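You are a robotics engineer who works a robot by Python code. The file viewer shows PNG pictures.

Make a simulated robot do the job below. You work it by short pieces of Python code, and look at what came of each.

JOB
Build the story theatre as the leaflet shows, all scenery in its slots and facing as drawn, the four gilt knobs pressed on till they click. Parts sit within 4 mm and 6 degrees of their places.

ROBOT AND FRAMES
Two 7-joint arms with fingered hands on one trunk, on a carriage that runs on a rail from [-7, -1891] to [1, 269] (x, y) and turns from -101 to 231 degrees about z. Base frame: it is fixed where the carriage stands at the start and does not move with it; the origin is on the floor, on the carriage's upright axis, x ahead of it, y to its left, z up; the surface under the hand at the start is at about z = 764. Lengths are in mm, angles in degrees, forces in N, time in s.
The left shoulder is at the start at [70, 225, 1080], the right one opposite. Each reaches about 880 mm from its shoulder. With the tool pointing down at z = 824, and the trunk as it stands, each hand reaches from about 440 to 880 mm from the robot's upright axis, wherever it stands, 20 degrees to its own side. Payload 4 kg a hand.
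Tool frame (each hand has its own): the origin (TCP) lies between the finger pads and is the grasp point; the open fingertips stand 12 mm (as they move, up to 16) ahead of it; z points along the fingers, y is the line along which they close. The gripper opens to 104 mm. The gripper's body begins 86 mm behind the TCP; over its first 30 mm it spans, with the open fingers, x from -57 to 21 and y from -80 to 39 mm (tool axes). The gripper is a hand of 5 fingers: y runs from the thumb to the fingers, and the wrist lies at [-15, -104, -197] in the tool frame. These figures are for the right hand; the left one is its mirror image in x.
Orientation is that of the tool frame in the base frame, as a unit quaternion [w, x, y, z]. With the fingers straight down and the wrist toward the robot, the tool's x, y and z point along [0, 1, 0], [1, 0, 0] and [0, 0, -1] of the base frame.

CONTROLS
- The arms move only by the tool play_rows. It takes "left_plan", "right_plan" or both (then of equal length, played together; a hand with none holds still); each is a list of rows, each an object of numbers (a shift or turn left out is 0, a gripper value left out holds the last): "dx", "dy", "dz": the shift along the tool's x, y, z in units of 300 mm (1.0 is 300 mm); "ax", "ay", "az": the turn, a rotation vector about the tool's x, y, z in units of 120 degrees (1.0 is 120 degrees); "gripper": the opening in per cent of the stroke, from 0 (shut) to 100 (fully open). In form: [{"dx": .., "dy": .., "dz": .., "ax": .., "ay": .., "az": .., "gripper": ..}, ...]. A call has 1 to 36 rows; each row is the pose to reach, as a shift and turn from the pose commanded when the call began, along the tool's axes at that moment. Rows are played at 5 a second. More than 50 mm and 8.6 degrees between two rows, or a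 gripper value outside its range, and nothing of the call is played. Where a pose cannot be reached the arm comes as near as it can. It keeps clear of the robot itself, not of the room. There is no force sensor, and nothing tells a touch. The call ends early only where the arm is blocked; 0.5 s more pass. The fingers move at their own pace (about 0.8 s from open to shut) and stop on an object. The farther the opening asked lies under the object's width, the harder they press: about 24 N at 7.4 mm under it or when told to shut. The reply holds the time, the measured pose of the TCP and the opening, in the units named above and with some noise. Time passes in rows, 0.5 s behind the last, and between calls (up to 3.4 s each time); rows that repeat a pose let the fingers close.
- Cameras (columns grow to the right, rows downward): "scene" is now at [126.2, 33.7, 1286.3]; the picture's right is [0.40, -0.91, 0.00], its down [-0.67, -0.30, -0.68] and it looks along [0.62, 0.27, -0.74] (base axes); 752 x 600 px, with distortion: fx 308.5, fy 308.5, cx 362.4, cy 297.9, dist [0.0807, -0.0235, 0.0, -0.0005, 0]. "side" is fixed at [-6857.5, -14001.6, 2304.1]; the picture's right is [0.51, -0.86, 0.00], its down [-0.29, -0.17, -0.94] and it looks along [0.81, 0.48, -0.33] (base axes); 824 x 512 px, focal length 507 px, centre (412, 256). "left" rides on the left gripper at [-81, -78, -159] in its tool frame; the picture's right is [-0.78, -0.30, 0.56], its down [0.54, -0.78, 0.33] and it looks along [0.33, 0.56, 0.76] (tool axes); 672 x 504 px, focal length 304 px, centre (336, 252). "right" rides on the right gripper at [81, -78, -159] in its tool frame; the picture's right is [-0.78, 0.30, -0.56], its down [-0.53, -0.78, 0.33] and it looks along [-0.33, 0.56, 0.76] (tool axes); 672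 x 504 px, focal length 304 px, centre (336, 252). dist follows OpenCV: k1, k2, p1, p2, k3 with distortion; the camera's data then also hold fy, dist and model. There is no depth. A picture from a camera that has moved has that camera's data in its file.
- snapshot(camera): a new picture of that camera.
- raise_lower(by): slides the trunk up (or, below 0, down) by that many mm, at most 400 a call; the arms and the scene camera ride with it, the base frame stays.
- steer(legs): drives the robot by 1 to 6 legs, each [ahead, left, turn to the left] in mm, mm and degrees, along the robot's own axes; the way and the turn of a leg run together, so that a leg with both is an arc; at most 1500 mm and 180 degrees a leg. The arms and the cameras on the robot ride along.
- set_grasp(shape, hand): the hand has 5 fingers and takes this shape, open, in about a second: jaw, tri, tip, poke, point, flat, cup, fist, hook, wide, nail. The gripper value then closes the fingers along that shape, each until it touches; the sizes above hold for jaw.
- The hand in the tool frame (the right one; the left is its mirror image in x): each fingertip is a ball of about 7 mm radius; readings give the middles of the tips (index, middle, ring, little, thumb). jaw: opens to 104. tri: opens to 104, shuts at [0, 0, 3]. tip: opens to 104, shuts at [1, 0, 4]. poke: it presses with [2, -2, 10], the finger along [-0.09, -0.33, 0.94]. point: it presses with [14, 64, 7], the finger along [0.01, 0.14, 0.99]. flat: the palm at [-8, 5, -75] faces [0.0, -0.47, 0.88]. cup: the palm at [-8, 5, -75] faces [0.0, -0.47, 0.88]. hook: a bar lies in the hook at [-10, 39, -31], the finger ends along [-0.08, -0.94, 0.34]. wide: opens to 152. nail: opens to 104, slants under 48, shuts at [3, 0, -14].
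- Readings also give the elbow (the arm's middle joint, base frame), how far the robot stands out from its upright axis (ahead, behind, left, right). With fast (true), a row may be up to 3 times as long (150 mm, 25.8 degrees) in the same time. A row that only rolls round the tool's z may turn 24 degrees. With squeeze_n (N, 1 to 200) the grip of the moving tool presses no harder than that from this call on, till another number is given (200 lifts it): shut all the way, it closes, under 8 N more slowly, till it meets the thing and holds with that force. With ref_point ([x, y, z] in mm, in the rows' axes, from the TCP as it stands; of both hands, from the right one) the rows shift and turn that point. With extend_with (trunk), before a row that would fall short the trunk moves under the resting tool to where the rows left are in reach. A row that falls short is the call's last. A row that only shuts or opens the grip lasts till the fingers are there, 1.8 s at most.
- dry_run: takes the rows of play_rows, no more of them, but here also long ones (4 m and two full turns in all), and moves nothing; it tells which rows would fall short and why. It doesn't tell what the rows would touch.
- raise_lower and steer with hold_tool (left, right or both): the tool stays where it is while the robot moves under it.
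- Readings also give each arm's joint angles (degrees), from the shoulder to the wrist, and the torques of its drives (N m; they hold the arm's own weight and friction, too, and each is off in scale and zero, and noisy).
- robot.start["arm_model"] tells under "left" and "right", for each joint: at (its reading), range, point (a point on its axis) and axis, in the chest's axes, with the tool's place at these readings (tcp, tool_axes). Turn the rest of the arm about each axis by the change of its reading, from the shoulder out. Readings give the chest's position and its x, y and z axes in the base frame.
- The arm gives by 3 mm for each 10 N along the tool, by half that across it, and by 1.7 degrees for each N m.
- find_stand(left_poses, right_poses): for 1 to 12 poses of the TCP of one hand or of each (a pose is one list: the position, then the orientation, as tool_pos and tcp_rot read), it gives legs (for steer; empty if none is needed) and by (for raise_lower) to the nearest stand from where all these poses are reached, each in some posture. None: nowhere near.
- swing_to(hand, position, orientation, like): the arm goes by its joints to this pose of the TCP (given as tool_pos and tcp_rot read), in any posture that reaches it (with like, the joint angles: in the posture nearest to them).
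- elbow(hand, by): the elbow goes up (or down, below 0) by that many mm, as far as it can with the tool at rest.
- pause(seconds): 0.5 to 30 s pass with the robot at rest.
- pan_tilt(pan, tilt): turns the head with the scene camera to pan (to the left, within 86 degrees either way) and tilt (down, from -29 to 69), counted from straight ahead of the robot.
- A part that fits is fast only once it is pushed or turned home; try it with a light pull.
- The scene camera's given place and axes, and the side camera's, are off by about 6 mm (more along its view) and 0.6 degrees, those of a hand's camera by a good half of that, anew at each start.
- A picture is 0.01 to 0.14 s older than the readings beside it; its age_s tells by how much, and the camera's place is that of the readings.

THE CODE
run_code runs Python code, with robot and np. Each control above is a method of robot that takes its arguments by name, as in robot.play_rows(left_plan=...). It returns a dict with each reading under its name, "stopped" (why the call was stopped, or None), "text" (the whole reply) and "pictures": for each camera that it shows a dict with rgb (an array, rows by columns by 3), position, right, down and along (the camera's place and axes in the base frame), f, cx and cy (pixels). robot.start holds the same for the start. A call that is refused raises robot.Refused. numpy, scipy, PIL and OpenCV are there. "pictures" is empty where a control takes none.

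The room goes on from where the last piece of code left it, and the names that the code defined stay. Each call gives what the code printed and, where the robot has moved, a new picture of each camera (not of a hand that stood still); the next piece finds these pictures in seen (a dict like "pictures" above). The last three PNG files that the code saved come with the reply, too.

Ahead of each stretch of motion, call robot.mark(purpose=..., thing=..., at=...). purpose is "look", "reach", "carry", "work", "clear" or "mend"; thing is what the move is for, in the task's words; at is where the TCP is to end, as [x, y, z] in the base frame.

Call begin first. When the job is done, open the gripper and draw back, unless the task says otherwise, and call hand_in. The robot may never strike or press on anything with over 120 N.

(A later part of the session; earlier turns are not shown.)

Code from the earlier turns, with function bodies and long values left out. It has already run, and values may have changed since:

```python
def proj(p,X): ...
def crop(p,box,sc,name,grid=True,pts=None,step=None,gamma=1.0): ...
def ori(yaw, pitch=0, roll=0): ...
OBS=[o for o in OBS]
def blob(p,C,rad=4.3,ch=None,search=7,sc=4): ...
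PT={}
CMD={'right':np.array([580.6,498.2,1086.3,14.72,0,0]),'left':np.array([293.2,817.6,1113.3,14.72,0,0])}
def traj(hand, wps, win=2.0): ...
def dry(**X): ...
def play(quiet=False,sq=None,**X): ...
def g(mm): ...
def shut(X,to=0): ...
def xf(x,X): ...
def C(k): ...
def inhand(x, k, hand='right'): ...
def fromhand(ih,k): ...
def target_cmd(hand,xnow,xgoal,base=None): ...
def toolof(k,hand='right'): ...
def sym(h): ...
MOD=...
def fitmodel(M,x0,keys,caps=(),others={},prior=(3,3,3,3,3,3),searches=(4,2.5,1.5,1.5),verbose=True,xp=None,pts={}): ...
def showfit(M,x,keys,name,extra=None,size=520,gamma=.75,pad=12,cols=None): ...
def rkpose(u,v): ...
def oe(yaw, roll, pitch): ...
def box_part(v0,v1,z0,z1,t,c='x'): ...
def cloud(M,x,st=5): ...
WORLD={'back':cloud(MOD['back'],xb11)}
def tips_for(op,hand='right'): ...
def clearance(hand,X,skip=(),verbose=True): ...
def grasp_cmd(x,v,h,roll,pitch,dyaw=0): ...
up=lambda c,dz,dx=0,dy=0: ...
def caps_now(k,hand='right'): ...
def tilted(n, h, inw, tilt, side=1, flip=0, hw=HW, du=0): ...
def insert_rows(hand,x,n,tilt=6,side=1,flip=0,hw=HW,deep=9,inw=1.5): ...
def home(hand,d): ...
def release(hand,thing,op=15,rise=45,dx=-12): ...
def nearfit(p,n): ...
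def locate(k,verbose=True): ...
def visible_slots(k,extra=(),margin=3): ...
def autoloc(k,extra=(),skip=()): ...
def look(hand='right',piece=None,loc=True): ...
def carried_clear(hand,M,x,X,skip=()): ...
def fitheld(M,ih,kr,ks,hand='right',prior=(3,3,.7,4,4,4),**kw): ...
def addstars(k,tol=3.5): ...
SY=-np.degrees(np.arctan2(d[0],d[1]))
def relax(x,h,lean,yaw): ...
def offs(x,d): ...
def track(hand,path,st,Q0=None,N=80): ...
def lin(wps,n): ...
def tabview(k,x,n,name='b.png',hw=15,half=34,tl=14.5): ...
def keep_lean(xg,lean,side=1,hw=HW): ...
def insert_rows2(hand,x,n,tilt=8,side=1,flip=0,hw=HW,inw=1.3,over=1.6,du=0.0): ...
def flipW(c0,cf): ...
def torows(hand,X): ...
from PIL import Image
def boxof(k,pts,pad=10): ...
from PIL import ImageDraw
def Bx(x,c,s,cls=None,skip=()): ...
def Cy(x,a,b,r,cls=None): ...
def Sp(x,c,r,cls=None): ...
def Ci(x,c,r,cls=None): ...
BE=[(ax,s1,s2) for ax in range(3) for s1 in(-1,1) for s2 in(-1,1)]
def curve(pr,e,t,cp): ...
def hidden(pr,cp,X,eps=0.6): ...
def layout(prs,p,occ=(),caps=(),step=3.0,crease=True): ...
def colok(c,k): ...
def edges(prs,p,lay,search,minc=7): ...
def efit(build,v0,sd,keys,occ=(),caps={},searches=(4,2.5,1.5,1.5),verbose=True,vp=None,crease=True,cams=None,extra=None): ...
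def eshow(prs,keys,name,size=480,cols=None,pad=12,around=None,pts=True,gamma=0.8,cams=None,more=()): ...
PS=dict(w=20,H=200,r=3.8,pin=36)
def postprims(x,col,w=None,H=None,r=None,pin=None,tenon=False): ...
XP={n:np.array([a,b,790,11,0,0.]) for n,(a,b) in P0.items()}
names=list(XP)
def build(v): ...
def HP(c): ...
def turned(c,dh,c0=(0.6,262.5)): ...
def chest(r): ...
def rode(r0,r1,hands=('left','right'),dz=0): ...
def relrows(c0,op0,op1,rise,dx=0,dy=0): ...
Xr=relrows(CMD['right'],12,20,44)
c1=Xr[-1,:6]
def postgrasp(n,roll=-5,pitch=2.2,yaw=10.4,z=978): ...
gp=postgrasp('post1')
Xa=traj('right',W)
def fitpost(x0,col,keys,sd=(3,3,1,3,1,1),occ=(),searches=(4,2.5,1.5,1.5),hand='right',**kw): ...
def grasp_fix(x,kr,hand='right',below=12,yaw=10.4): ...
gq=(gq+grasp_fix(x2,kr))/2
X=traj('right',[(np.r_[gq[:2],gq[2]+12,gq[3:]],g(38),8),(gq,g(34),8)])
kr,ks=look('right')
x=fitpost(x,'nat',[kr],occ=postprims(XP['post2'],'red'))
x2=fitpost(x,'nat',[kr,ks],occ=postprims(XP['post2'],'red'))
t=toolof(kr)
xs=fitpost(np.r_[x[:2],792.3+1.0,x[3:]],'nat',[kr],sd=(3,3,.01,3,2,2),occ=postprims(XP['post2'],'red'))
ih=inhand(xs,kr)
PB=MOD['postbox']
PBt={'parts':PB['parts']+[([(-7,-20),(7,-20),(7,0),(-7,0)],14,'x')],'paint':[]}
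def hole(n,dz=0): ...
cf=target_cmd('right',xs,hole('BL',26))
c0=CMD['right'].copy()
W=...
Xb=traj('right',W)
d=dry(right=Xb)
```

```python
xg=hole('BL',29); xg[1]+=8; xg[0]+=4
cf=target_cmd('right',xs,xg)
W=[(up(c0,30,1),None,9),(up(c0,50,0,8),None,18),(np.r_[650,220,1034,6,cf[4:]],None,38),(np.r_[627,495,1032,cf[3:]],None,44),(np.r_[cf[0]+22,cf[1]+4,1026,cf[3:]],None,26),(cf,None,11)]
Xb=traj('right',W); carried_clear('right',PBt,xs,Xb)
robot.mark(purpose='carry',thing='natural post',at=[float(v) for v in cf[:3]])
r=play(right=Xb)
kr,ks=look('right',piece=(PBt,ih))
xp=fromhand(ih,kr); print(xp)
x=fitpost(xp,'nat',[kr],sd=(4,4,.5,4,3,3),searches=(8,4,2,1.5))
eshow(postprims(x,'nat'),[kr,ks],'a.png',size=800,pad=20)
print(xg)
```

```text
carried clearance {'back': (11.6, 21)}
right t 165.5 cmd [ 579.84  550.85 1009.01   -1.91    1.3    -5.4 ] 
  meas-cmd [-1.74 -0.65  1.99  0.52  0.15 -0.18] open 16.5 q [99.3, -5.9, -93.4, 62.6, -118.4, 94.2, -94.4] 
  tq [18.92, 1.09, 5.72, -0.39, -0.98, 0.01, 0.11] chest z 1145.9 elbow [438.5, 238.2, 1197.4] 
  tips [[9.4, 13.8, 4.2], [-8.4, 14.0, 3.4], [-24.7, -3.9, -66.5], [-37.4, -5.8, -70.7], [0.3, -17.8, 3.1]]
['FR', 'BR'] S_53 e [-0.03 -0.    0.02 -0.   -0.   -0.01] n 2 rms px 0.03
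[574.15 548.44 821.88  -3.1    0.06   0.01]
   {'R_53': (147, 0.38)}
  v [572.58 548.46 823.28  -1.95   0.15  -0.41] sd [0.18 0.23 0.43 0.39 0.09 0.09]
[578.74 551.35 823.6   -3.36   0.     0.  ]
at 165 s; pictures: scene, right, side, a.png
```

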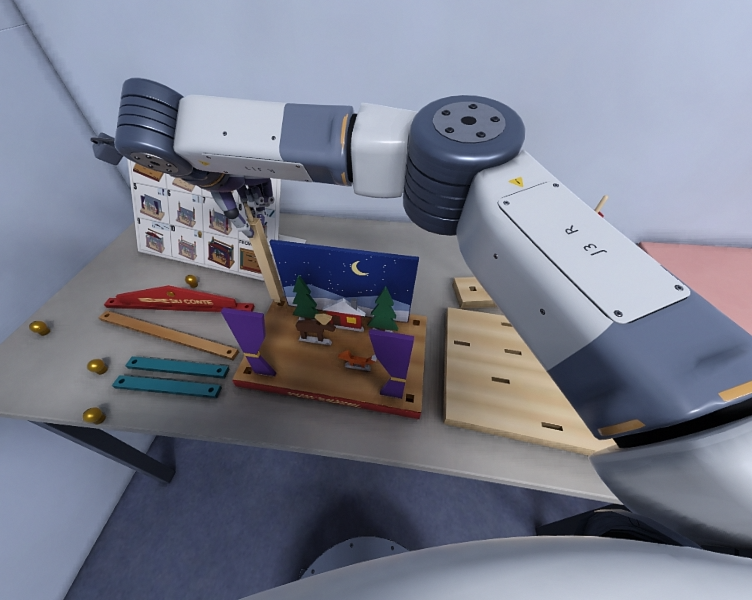

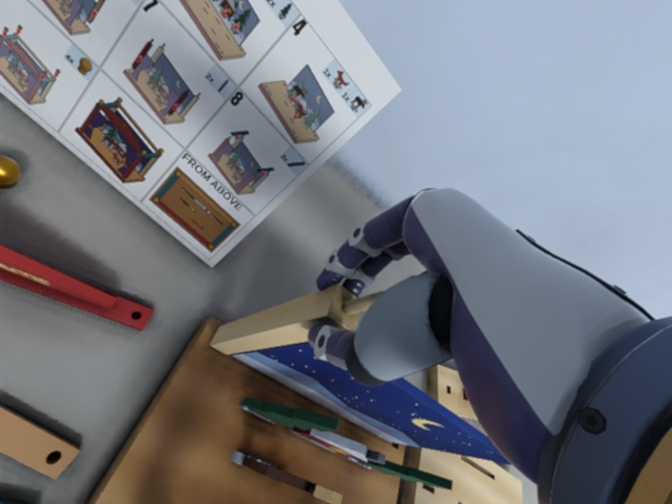

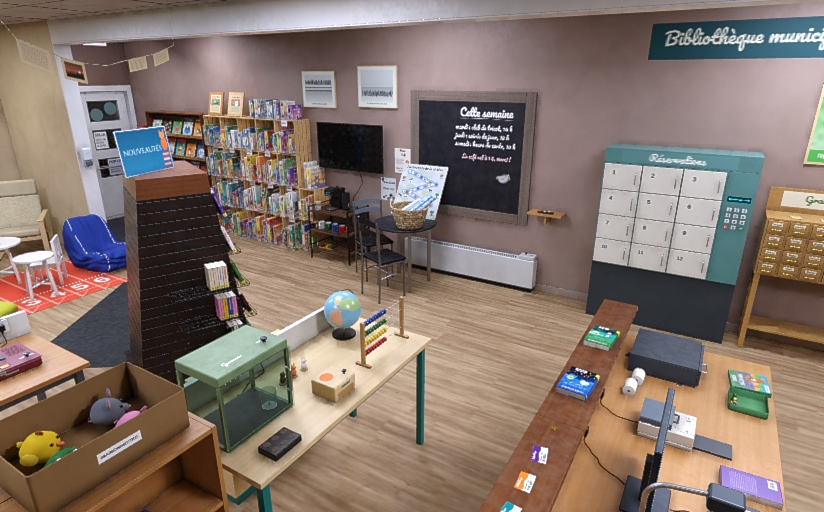

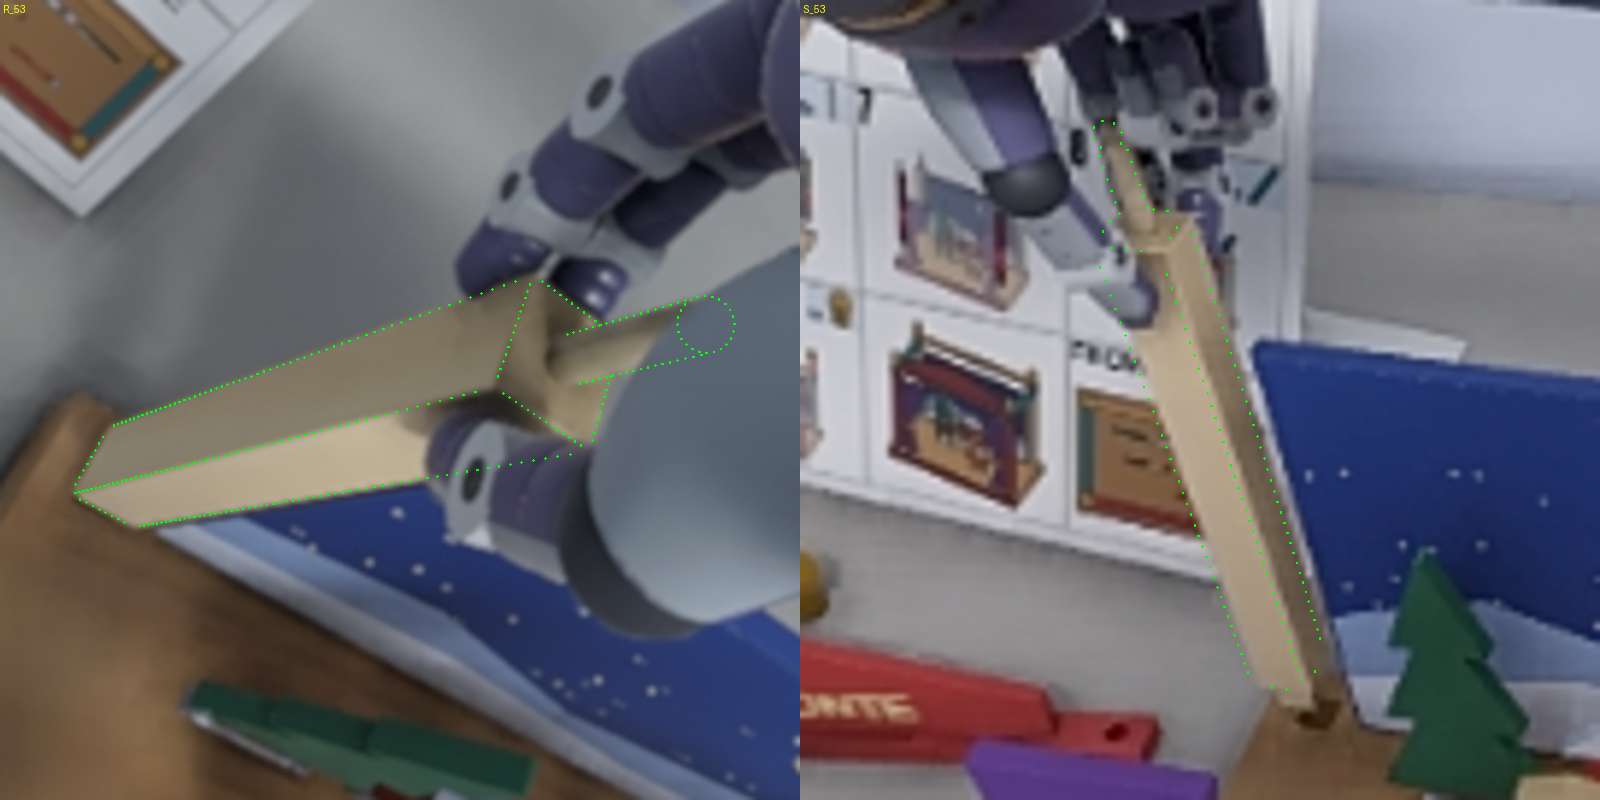

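```python
print(type(OBS), OBS[-3:] if isinstance(OBS,list) else list(OBS.items())[-3:])
p=C(kr)
for n in ['hdR','rbR']:
    print(n, proj(p,PT[n]), blob(p,PT[n]))
print(addstars(kr)); print(addstars(ks))
print([o for o in OBS if o[0]==kr] if isinstance(OBS,list) else None)
p=C(ks); u=proj(p,hole('BL')[:3]); print(u)
u=np.ravel(u).astype(int)
crop(p,(u[0]-22,u[1]-26,u[0]+22,u[1]+12),22,'a.png',gamma=0.7)
```

```text
<class 'list'> [('S_52', 'st_BR', array([415.96, 322.12]), 0.2), ('S_53', 'st_FR', array([409.48, 397.63]), 0.2), ('S_53', 'st_BR', array([415.91, 322.21]), 0.2)]
hdR [[136.06 313.97]] [568.25 628.47 776.82]
rbR [[ 53.2  455.57]] [444.14 617.24 776.74]
13
14
[('R_53', 'sr0', array([299.88, 350.12]), 0.3), ('R_53', 'sr2', array([305.71, 366.01]), 0.3), ('R_53', 'sr3', array([292.09, 363.92]), 0.3), ('R_53', 'sr4', array([351.42, 377.88]), 0.3), ('R_53', 'sr7', array([332.25, 380.01]), 0.3), ('R_53', 'sr8', array([367.03, 391.01]), 0.3), ('R_53', 'sr9', array([416.07, 404.03]), 0.3), ('R_53', 'sr10', array([344.74, 397.99]), 0.3), ('R_53', 'sr17', array([458.76, 432.98]), 0.3), ('R_53', 'sr19', array([468.99, 444.  ]), 0.3), ('R_53', 'sr21', array([463.03, 442.02]), 0.3), ('R_53', 'sr25', array([436.05, 437.99]), 0.3), ('R_53', 'sr27', array([392.94, 423.98]), 0.3)]
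[[280.7  302.86]]
at 165 s; pictures: a.png
```

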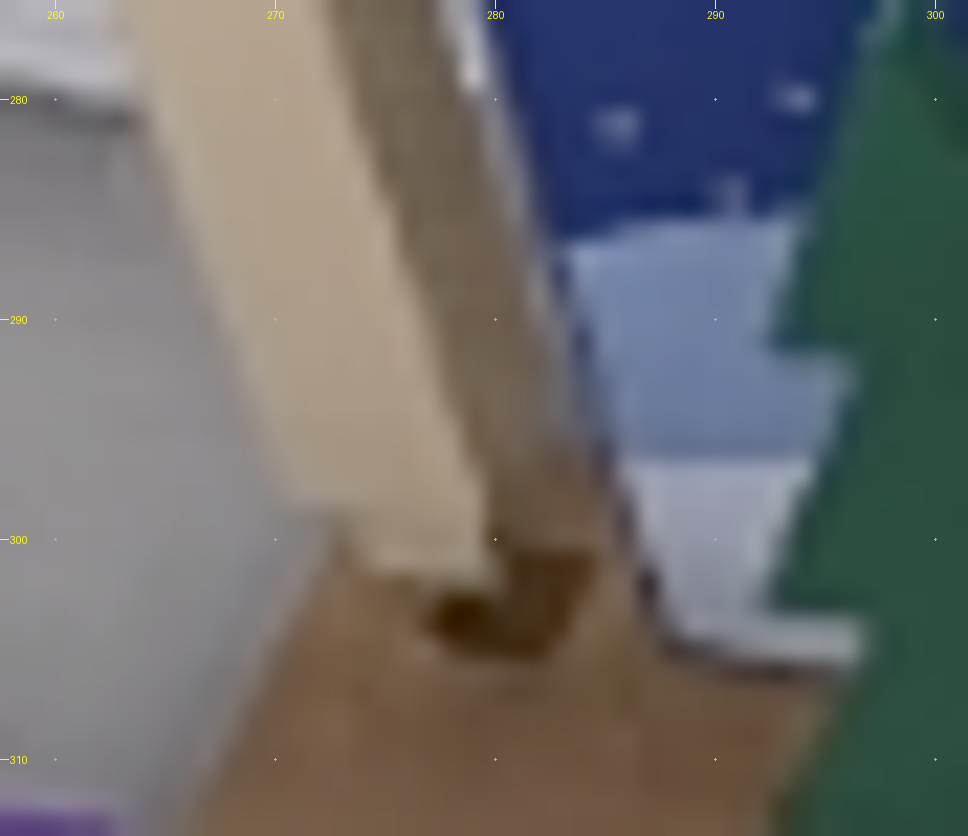

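```python
OBS[:]=[o for o in OBS if not (o[0] in (kr,ks) and o[1] not in PT)]
def addholes(k,ns):
    p=C(k)
    for n in ns:
        uv=np.ravel(proj(p,PT[n])); H,W_=p['rgb'].shape[:2]
        if not(10<uv[0]<W_-10 and 10<uv[1]<H-10): continue
        b=blob(p,PT[n])
        if b is None or np.linalg.norm(b-PT[n])>4: print('skip',n); continue
        OBS.append((k,n,np.ravel(proj(p,b)),0.2))
def resid(k):
    p=C(k); print(k,{o[1]:np.round(np.ravel(proj(p,PT[o[1]]))-o[2],1).tolist() for o in OBS if o[0]==k and o[1] in PT})
addholes(kr,['hdR','rbR']); addholes(ks,['hdR','rbR','t1R','t2R','t1L','t2L'])
resid(kr); resid(ks)
locate(kr); locate(ks)
resid(kr); resid(ks)
```

```text
R_53 {'sr0': [0.5, -0.5], 'sr2': [0.6, 0.2], 'sr3': [-0.3, -1.2], 'sr4': [0.3, -1.2], 'sr7': [-0.5, -2.0], 'sr8': [0.9, -0.8], 'sr9': [0.3, -0.9], 'sr10': [-0.1, -1.0], 'sr17': [0.0, -1.2], 'sr19': [-0.7, -1.0], 'sr21': [0.4, -0.5], 'sr25': [-0.5, -1.6], 'sr27': [-0.6, -0.8], 'hdR': [0.1, -1.1], 'rbR': [-0.1, -1.4]}
S_53 {'st_FR': [-0.0, 0.0], 'st_BR': [0.1, -0.0], 'sr0': [-0.0, 0.2], 'sr1': [0.2, 0.0], 'sr2': [-0.2, 0.4], 'sr4': [0.1, 0.0], 'sr6': [0.1, 0.1], 'sr8': [0.3, 0.1], 'sr10': [0.1, -0.0], 'sr11': [0.3, -0.1], 'sr13': [-0.0, 0.2], 'sr16': [-0.2, 0.0], 'sr17': [0.2, -0.3], 'sr25': [-0.0, -0.1], 'sr27': [0.3, 0.1], 'sr29': [-0.2, -0.2], 'hdR': [-0.0, 0.1], 'rbR': [0.2, -0.0], 't1R': [0.0, -0.1], 't2R': [0.1, 0.0], 't1L': [0.1, -0.0], 't2L': [0.1, -0.1]}
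R_53 e [ 0.58 -0.24  0.63  0.13 -0.04  0.01] n 15 rms px 0.45
S_53 e [ 0.16 -0.03 -0.08 -0.01  0.01 -0.01] n 22 rms px 0.14
R_53 {'sr0': [0.2, 0.5], 'sr2': [0.4, 1.2], 'sr3': [-0.5, -0.2], 'sr4': [0.1, -0.1], 'sr7': [-0.6, -1.0], 'sr8': [0.8, 0.2], 'sr9': [0.2, 0.1], 'sr10': [-0.1, -0.1], 'sr17': [0.1, -0.2], 'sr19': [-0.5, -0.0], 'sr21': [0.6, 0.4], 'sr25': [-0.3, -0.6], 'sr27': [-0.5, 0.1], 'hdR': [0.1, 0.0], 'rbR': [-0.1, -0.1]}
S_53 {'st_FR': [-0.1, 0.0], 'st_BR': [0.0, -0.0], 'sr0': [-0.1, 0.1], 'sr1': [0.2, -0.0], 'sr2': [-0.2, 0.4], 'sr4': [0.0, 0.0], 'sr6': [0.0, 0.0], 'sr8': [0.2, 0.0], 'sr10': [0.0, -0.1], 'sr11': [0.2, -0.1], 'sr13': [-0.0, 0.1], 'sr16': [-0.3, -0.0], 'sr17': [0.2, -0.3], 'sr25': [-0.0, -0.1], 'sr27': [0.3, 0.1], 'sr29': [-0.3, -0.2], 'hdR': [-0.1, 0.1], 'rbR': [0.1, -0.0], 't1R': [-0.1, -0.0], 't2R': [0.0, 0.0], 't1L': [-0.0, 0.0], 't2L': [-0.0, -0.1]}
at 165 s; pictures: none, as the robot has not moved
```

```python
xp=fromhand(ih,kr); print('pred',xp)
x1=fitpost(xp,'nat',[kr],sd=(4,4,.5,4,3,3),searches=(3,2,1.5))
x=fitpost(x1,'nat',[kr,ks],sd=(4,4,3,4,3,3),searches=(2,1.5,1.5))
def tenon(x,w=13.5,L=15): return [Bx(x,(0,0,-L/2),(w,w,L),'nat')]
def holeprim(n): return [Bx(hole(n),(0,0,-0.05),(14,14,0.1),None)]
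eshow(postprims(x,'nat')+tenon(x),[kr,ks],'a.png',size=800,pad=14,around=[x[:3],hole('BL')[:3]],more=holeprim('BL'))
print(hole('BL'))
```

```text
pred [575.   548.98 822.35  -3.09   0.03   0.14]
   {'R_53': (147, 0.37)}
  v [573.43 549.01 823.76  -1.93   0.12  -0.27] sd [0.18 0.23 0.43 0.39 0.09 0.09]
   {'R_53': (144, 0.54), 'S_53': (87, 0.38)}
  v [574.22 547.95 822.37  -1.68   0.19  -0.22] sd [0.17 0.19 0.29 0.4  0.07 0.08]
[574.74 543.35 794.6   -3.36   0.     0.  ]
at 165 s; pictures: a.png
```

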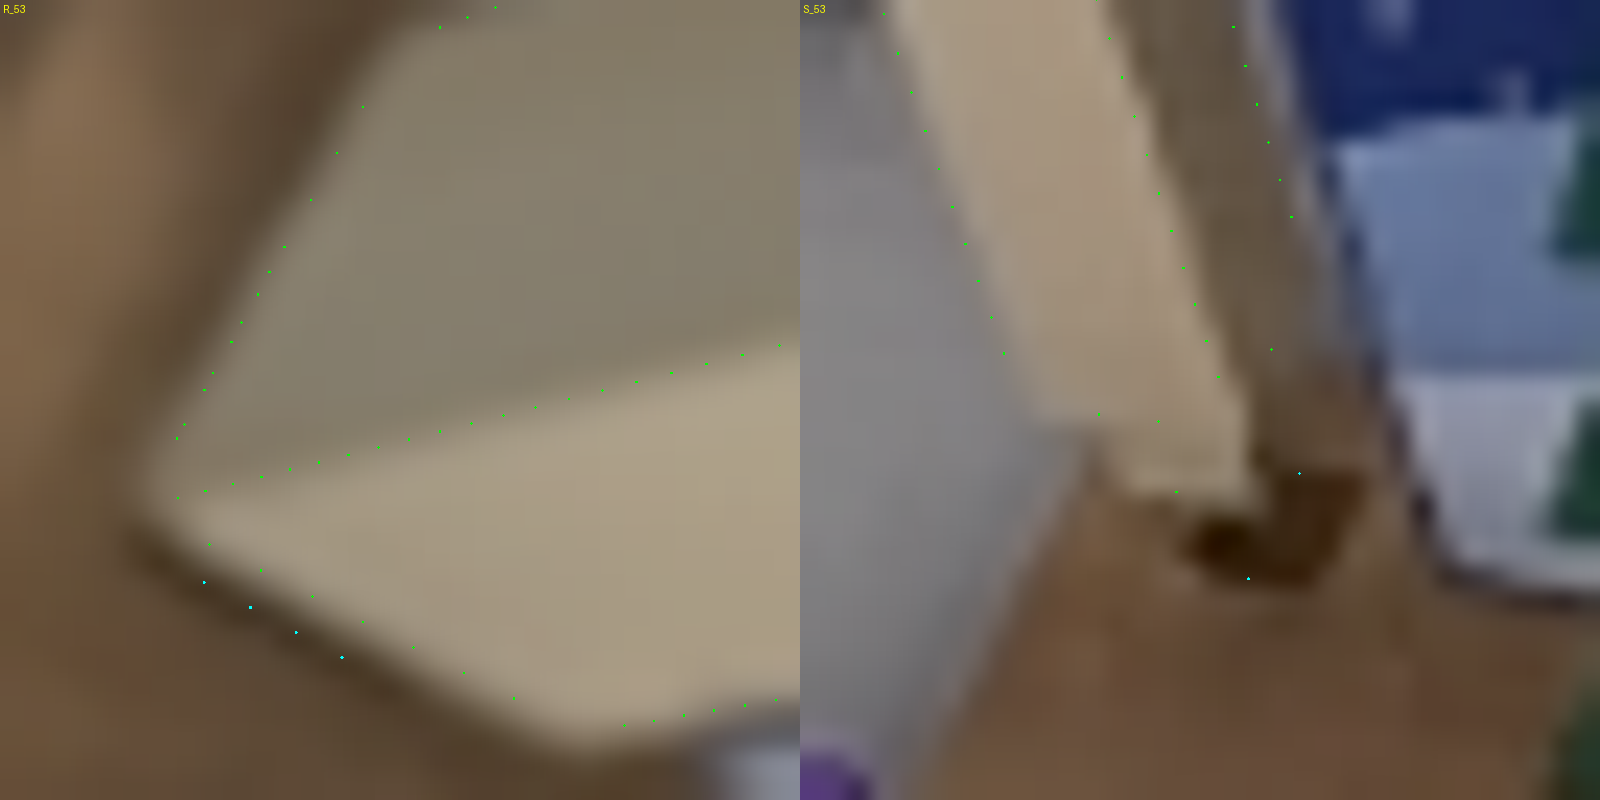

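```python
cp_=caps_now(kr)
def b2(v): return postprims(v[:6],'nat',v[6],v[7])
v=efit(b2,np.r_[x[:2],x[2]-2.7,x[3:],21,200],[4,4,4,4,3,3,1,5],[kr,ks],caps={kr:cp_,ks:cp_},searches=(2,1.5,1.5))
def eshow2(prs,keys,name,size=700,pad=14,around=None,more=(),gamma=0.7,rad=1.6):
    ims=[]
    for k in keys:
        p=C(k); cp=np.array(p['position'],float); al=list(prs)+list(more)
        uv=proj(p,np.array(around,float)); c=(uv.min(0)+uv.max(0))/2; hf=int((uv.max(0)-uv.min(0)).max()/2+pad); x0,y0=int(c[0])-hf,int(c[1])-hf
        im=Image.fromarray((255*(p['rgb']/255.)**gamma).astype('uint8')).crop((x0,y0,x0+2*hf,y0+2*hf)).resize((size,size),Image.BICUBIC); sc=size/(2*hf); d=ImageDraw.Draw(im)
        for i,pr in enumerate(al):
            es={'box':range(12),'cyl':(0,1),'sph':(0,),'cir':(0,)}[pr['t']]
            for e in es:
                X=curve(pr,e,np.linspace(0,1,200 if pr['t']=='box' and pr['h'][BE[e][0]]>30 else 30),cp)[0]
                ok=np.ones(len(X),bool)
                if i<len(prs):
                    for q in al[:len(prs)]: ok&=~hidden(q,cp,X,0.8)
                for u in ((proj(p,X)-[x0,y0]+.5)*sc)[ok]: d.ellipse([u[0]-rad/2,u[1]-rad/2,u[0]+rad/2,u[1]+rad/2],fill=(0,255,0) if i<len(prs) else (0,255,255))
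        d.text((3,3),k,fill=(255,255,0)); ims.append(im)
    W_=Image.new('RGB',(len(ims)*size,size))
    for i,im in enumerate(ims): W_.paste(im,(i*size,0))
    W_.save(name)
eshow2(b2(v)+tenon(v[:6]),[kr,ks],'a.png',pad=22,around=[v[:3],hole('BL')[:3]],more=holeprim('BL'))
for k in (kr,ks):
    p=C(k); cp=np.array(p['position']); prs=b2(v)
    print(k,[(i,e,kind,len(t),round(float(np.median(((proj(p,curve(prs[i],e,t,cp)[0])-m)*n).sum(1))),2)) for i,e,t,kind,m,n in efit.E[k]])
```

```text
{'R_53': (144, 0.15), 'S_53': (88, 0.26)}
  v [575.01 547.03 818.62  -1.79  -0.15  -0.56  21.69 201.34] sd [0.18 0.21 0.95 0.35 0.08 0.08 0.07 1.02]
R_53 [(0, 2, 's', 5, 0.0), (0, 3, 'c', 9, -0.16), (0, 4, 's', 5, -0.2), (0, 5, 'c', 3, 0.35), (0, 7, 's', 7, -0.0), (0, 8, 's', 31, -0.05), (0, 9, 'c', 38, 0.01), (0, 11, 's', 36, -0.04), (1, 0, 's', 10, 0.1)]
S_53 [(0, 0, 's', 1, 0.14), (0, 1, 'c', 1, 0.02), (0, 4, 's', 1, 0.72), (0, 5, 'c', 1, 0.4), (0, 7, 's', 1, 0.35), (0, 8, 'c', 25, -0.1), (0, 9, 's', 21, 0.13), (0, 10, 's', 24, 0.15), (1, 0, 's', 2, -1.27), (1, 1, 's', 4, -0.02), (2, 0, 's', 7, -0.06)]
at 165 s; pictures: a.png
```

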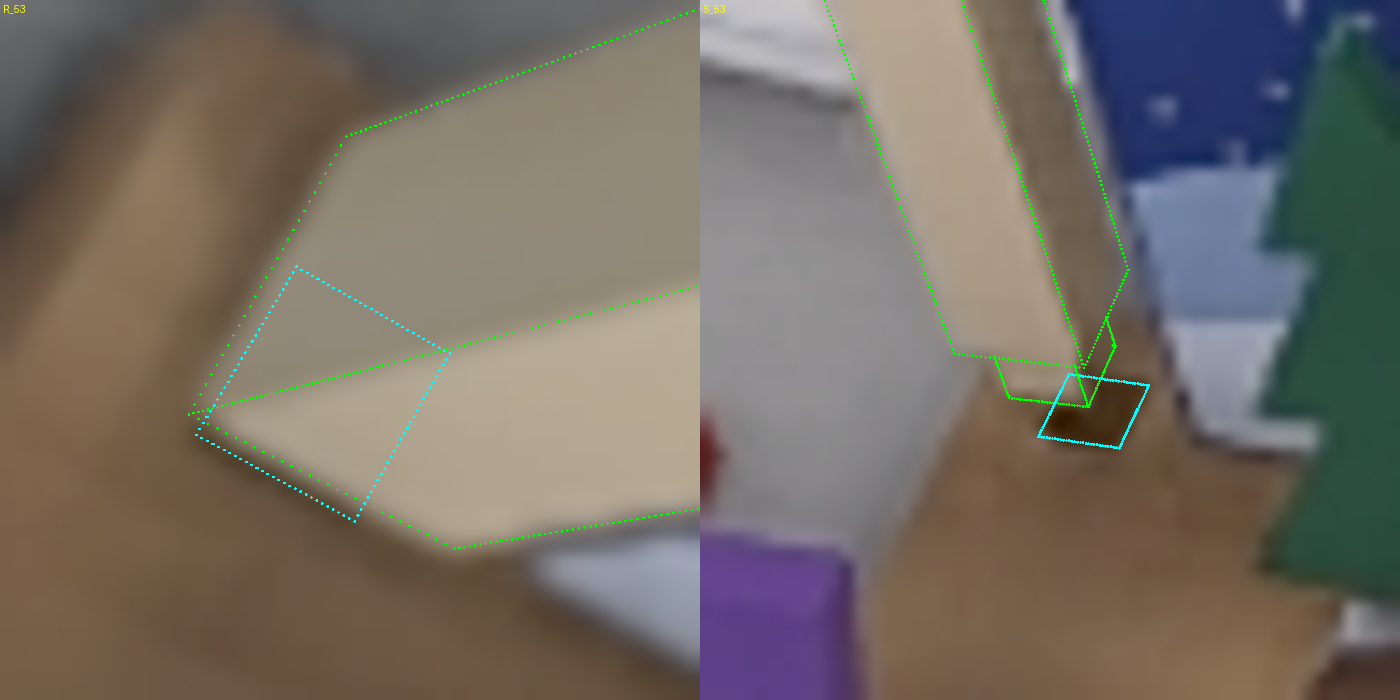

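```python
PS.update(w=21.8,H=200.,r=4.0,pin=35.)
x=fitpost(np.r_[v[:2],819.5,v[3:6]],'nat',[kr,ks],sd=(4,4,.7,4,3,3),searches=(2,1.5,1.5))
ih=inhand(x,kr)
def postlook(col,ih,holesR=(),holesS=('hdR','rbR','t1R','t2R','t1L','t2L'),occ=(),show=None,stars=True):
    kr,ks=look('right',piece=(PBt,ih))
    for k,hs in ((kr,holesR),(ks,holesS)):
        if stars: addstars(k)
        addholes(k,hs); locate(k)
    xp=fromhand(ih,kr); print('pred',xp)
    x=fitpost(xp,col,[kr,ks],sd=(4,4,.6,4,3,3),searches=(4,2,1.5,1.5),occ=occ)
    if show: 
        eshow2(postprims(x,col)+tenon(x),[kr,ks],'a.png',pad=22,around=[x[:3],hole(show)[:3]],more=holeprim(show))
        print('tenon tip - hole',np.round(np.ravel(xf(x,np.array([0,0,-16.])))-hole(show)[:3],2),'yaw err',round(x[3]-SY,1))
    return kr,ks,x
c1=target_cmd('right',x,hole('BL',18.5)); print(c1-CMD['right'])
X=traj('right',[(c1,None,3,1.0)])
r=play(right=X)
kr,ks,x=postlook('nat',ih,['hdR','rbR'],show='BL')
```

```text
{'R_53': (144, 0.14), 'S_53': (85, 0.28)}
  v [574.93 547.13 819.6   -1.74  -0.08  -0.48] sd [0.14 0.15 0.25 0.35 0.06 0.06]
[ 0.08 -5.53 -6.48 -1.63 -0.08  0.48]
right t 166.6 cmd [ 579.92  545.32 1002.53   -3.54    1.22   -4.92] 
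  meas-cmd [-3.52  0.88  0.87  0.67 -0.04  0.  ] open 16.5 q [98.8, -5.1, -93.7, 64.0, -118.5, 94.6, -92.0] 
  tq [19.3, 1.42, 5.76, -0.03, -0.96, 0.12, 0.09] chest z 1145.9 elbow [437.7, 233.8, 1199.0] 
  tips [[9.4, 13.8, 4.2], [-8.4, 14.0, 3.4], [-24.7, -3.9, -66.5], [-37.4, -5.8, -70.7], [0.3, -17.8, 3.1]]
['FR', 'BR'] S_54 e [-0.1  -0.02  0.04 -0.    0.   -0.  ] n 2 rms px 0.03
R_54 e [ 1.16 -1.08  0.46  0.01 -0.02  0.02] n 13 rms px 0.46
S_54 e [ 0.12 -0.04  0.02  0.    0.01 -0.01] n 23 rms px 0.14
pred [573.83 544.52 812.88  -3.2   -0.09  -0.04]
   {'R_54': (144, 0.15), 'S_54': (85, 0.17)}
  v [573.69 543.48 812.5   -3.36   0.02  -0.25] sd [0.14 0.15 0.24 0.36 0.06 0.06]
tenon tip - hole [-1.06  0.06  1.9 ] yaw err 0.0
at 167 s; pictures: scene, right, side, a.png
```

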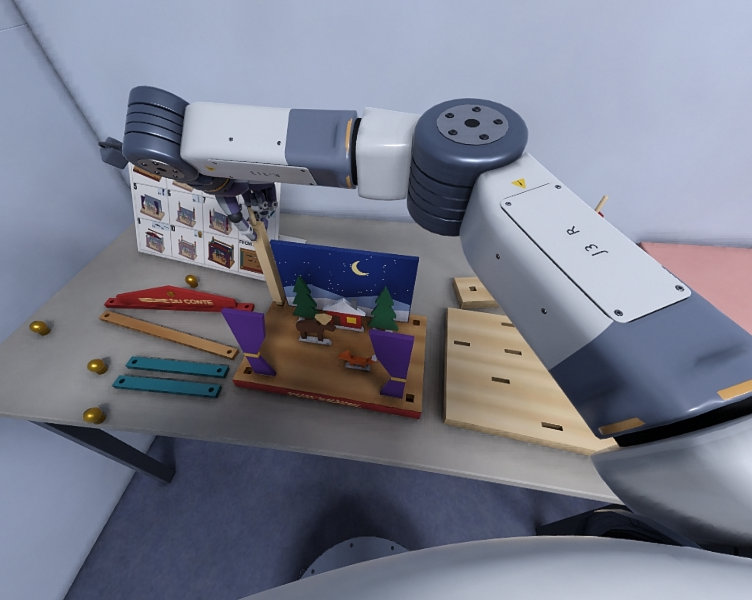

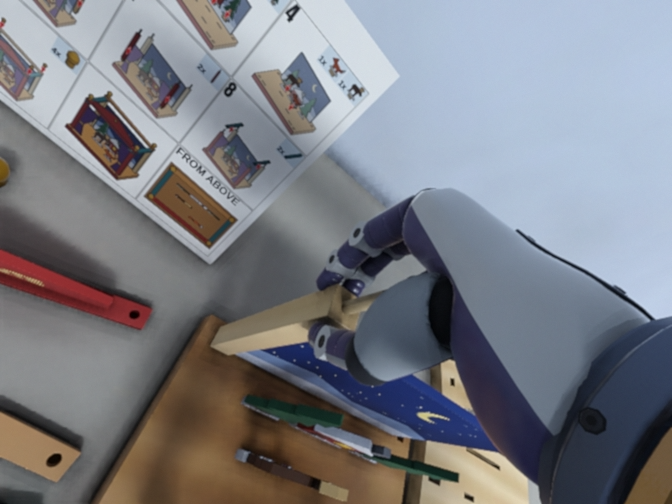

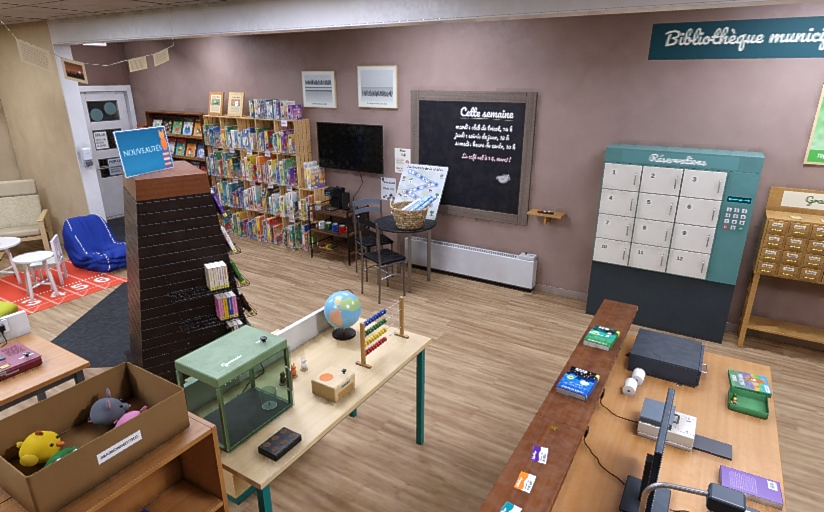

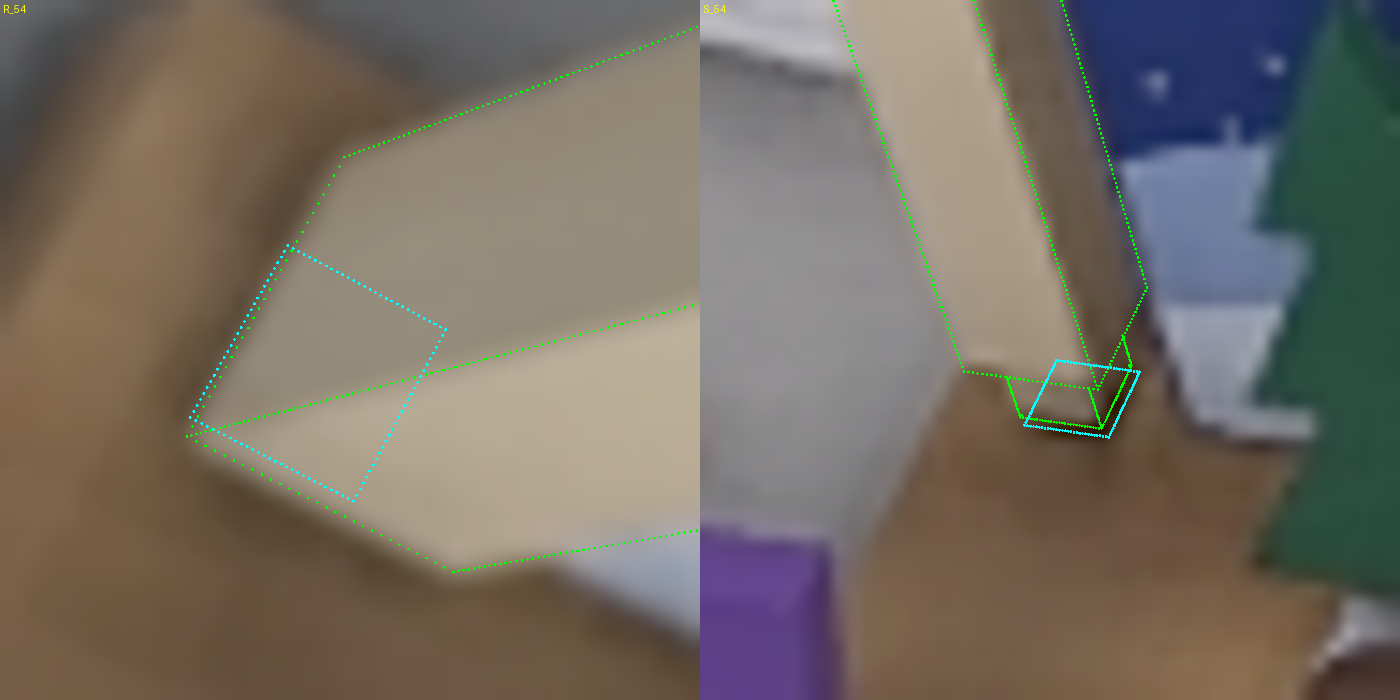

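```python
ih=inhand(x,kr)
def peg_rows(x,n,depth=8,bias=(0,0)):
    c=CMD['right'].copy(); tip=np.ravel(xf(x,np.array([0,0,-16.]))); d=hole(n)[:3]-tip
    c[:2]+=d[:2]+bias; rows=[np.r_[up(c,max(d[2]+1.6,-2) if d[2]<-1.6 else 0),0]]
    for z in (0.8,-0.7,-2.5,-5,-depth): rows.append(np.r_[up(c,d[2]+z),0])
    return np.array(rows)
X=peg_rows(x,'BL',bias=(0.2,0)); print(np.round(X,2))
r=play(right=X)
kr,ks,x=postlook('nat',ih,['hdR','rbR'],show='BL')
```

```text
[[ 581.18  545.26 1002.22   -3.54    1.22   -4.92    0.  ]
 [ 581.18  545.26 1001.42   -3.54    1.22   -4.92    0.  ]
 [ 581.18  545.26  999.92   -3.54    1.22   -4.92    0.  ]
 [ 581.18  545.26  998.12   -3.54    1.22   -4.92    0.  ]
 [ 581.18  545.26  995.62   -3.54    1.22   -4.92    0.  ]
 [ 581.18  545.26  992.62   -3.54    1.22   -4.92    0.  ]]
right t 168.1 cmd [581.18 545.26 992.62  -3.54   1.22  -4.92] 
  meas-cmd [-2.68  1.34  0.88  0.67 -0.04  0.  ] open 16.5 q [98.0, -5.2, -94.3, 63.8, -118.9, 93.8, -91.7] 
  tq [19.06, 1.74, 5.56, -0.6, -1.02, 0.06, 0.12] chest z 1145.9 elbow [439.3, 235.3, 1188.7] 
  tips [[9.4, 13.8, 4.2], [-8.4, 14.0, 3.4], [-24.7, -3.9, -66.5], [-37.4, -5.8, -70.7], [0.3, -17.8, 3.1]]
['FR', 'BR'] S_55 e [-0.05 -0.01  0.04 -0.   -0.   -0.01] n 2 rms px 0.04
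R_55 e [-0.21 -0.54  0.35  0.12  0.05  0.06] n 11 rms px 0.46
S_55 e [ 0.14 -0.02  0.01 -0.01  0.01 -0.01] n 23 rms px 0.14
pred [575.81 543.26 802.65  -3.43   0.11  -0.23]
   {'R_55': (147, 0.14), 'S_55': (84, 0.33)}
  v [575.07 543.6  802.99  -3.32   0.27  -0.23] sd [0.13 0.15 0.24 0.35 0.06 0.06]
tenon tip - hole [ 0.25  0.19 -7.61] yaw err 0.0
at 168 s; pictures: scene, right, side, a.png
```

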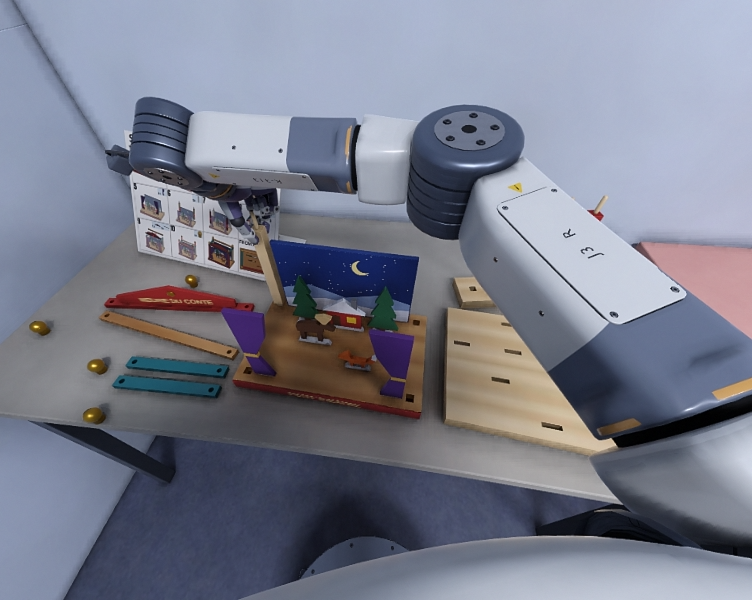

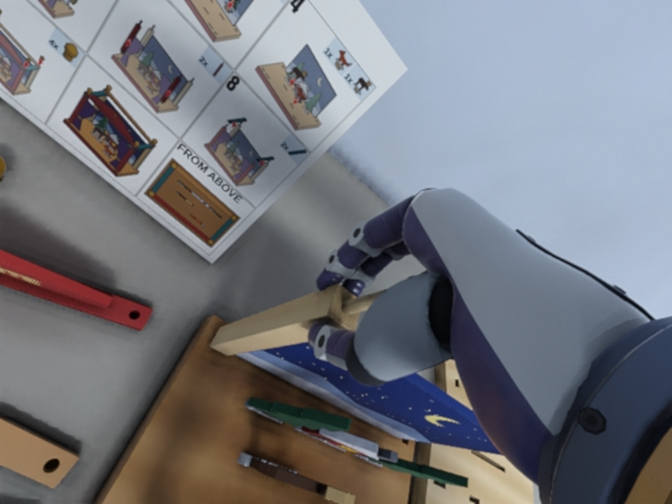

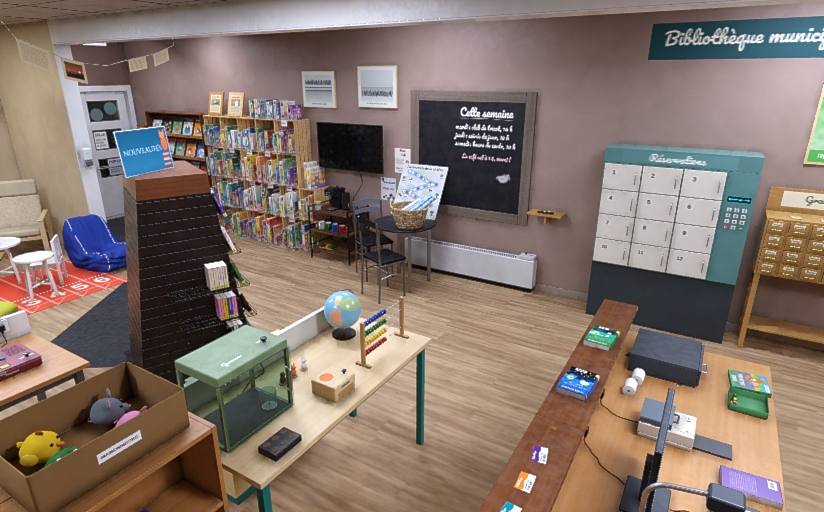

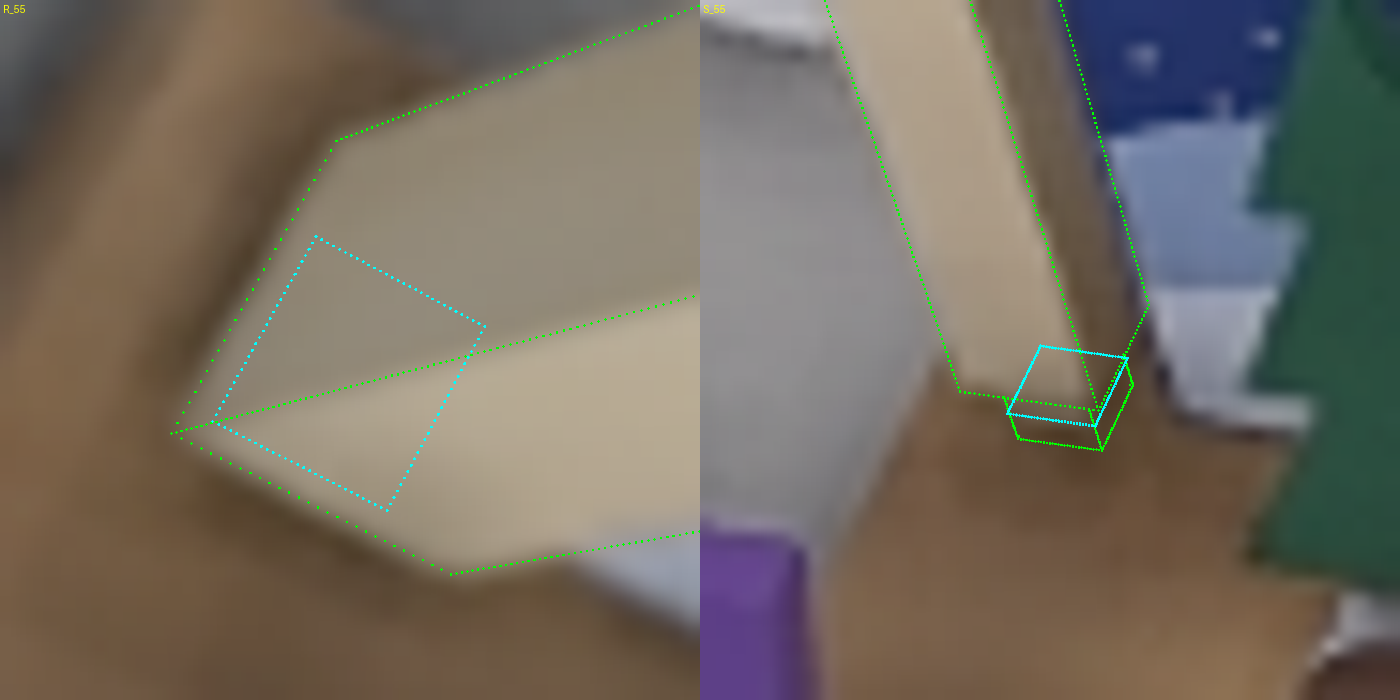

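```python
ih=inhand(x,kr)
r=home('right',11)
kr,ks,x=postlook('nat',ih,['hdR','rbR'],show='BL')
```

```text
right t 169.3 cmd [581.18 545.26 981.62  -3.54   1.22  -4.92] 
  meas-cmd [-2.68  1.74  3.08  0.67 -0.04  0.  ] open 16.5 q [97.2, -4.9, -94.9, 64.4, -119.4, 93.3, -90.9] 
  tq [17.09, 0.79, 4.7, -0.64, -0.76, 0.01, 0.1] chest z 1145.9 elbow [442.3, 235.0, 1184.2] 
  tips [[9.4, 13.8, 4.2], [-8.4, 14.0, 3.4], [-24.7, -3.9, -66.5], [-37.4, -5.8, -70.7], [0.3, -17.8, 3.1]]
['FR', 'BR'] S_56 e [-0.04  0.05  0.03  0.   -0.   -0.01] n 2 rms px 0.04
R_56 e [-0.31 -0.1  -0.43 -0.02  0.04 -0.01] n 9 rms px 0.28
S_56 e [ 0.18  0.02  0.01 -0.01  0.01 -0.01] n 23 rms px 0.14
pred [574.55 542.92 793.92  -3.3    0.19  -0.29]
   {'R_56': (143, 0.17), 'S_56': (82, 0.31)}
  v [575.33 543.21 794.16  -3.26  -0.02  -0.16] sd [0.14 0.16 0.25 0.36 0.06 0.07]
tenon tip - hole [  0.6   -0.18 -16.44] yaw err 0.1
at 169 s; pictures: scene, right, side, a.png
```

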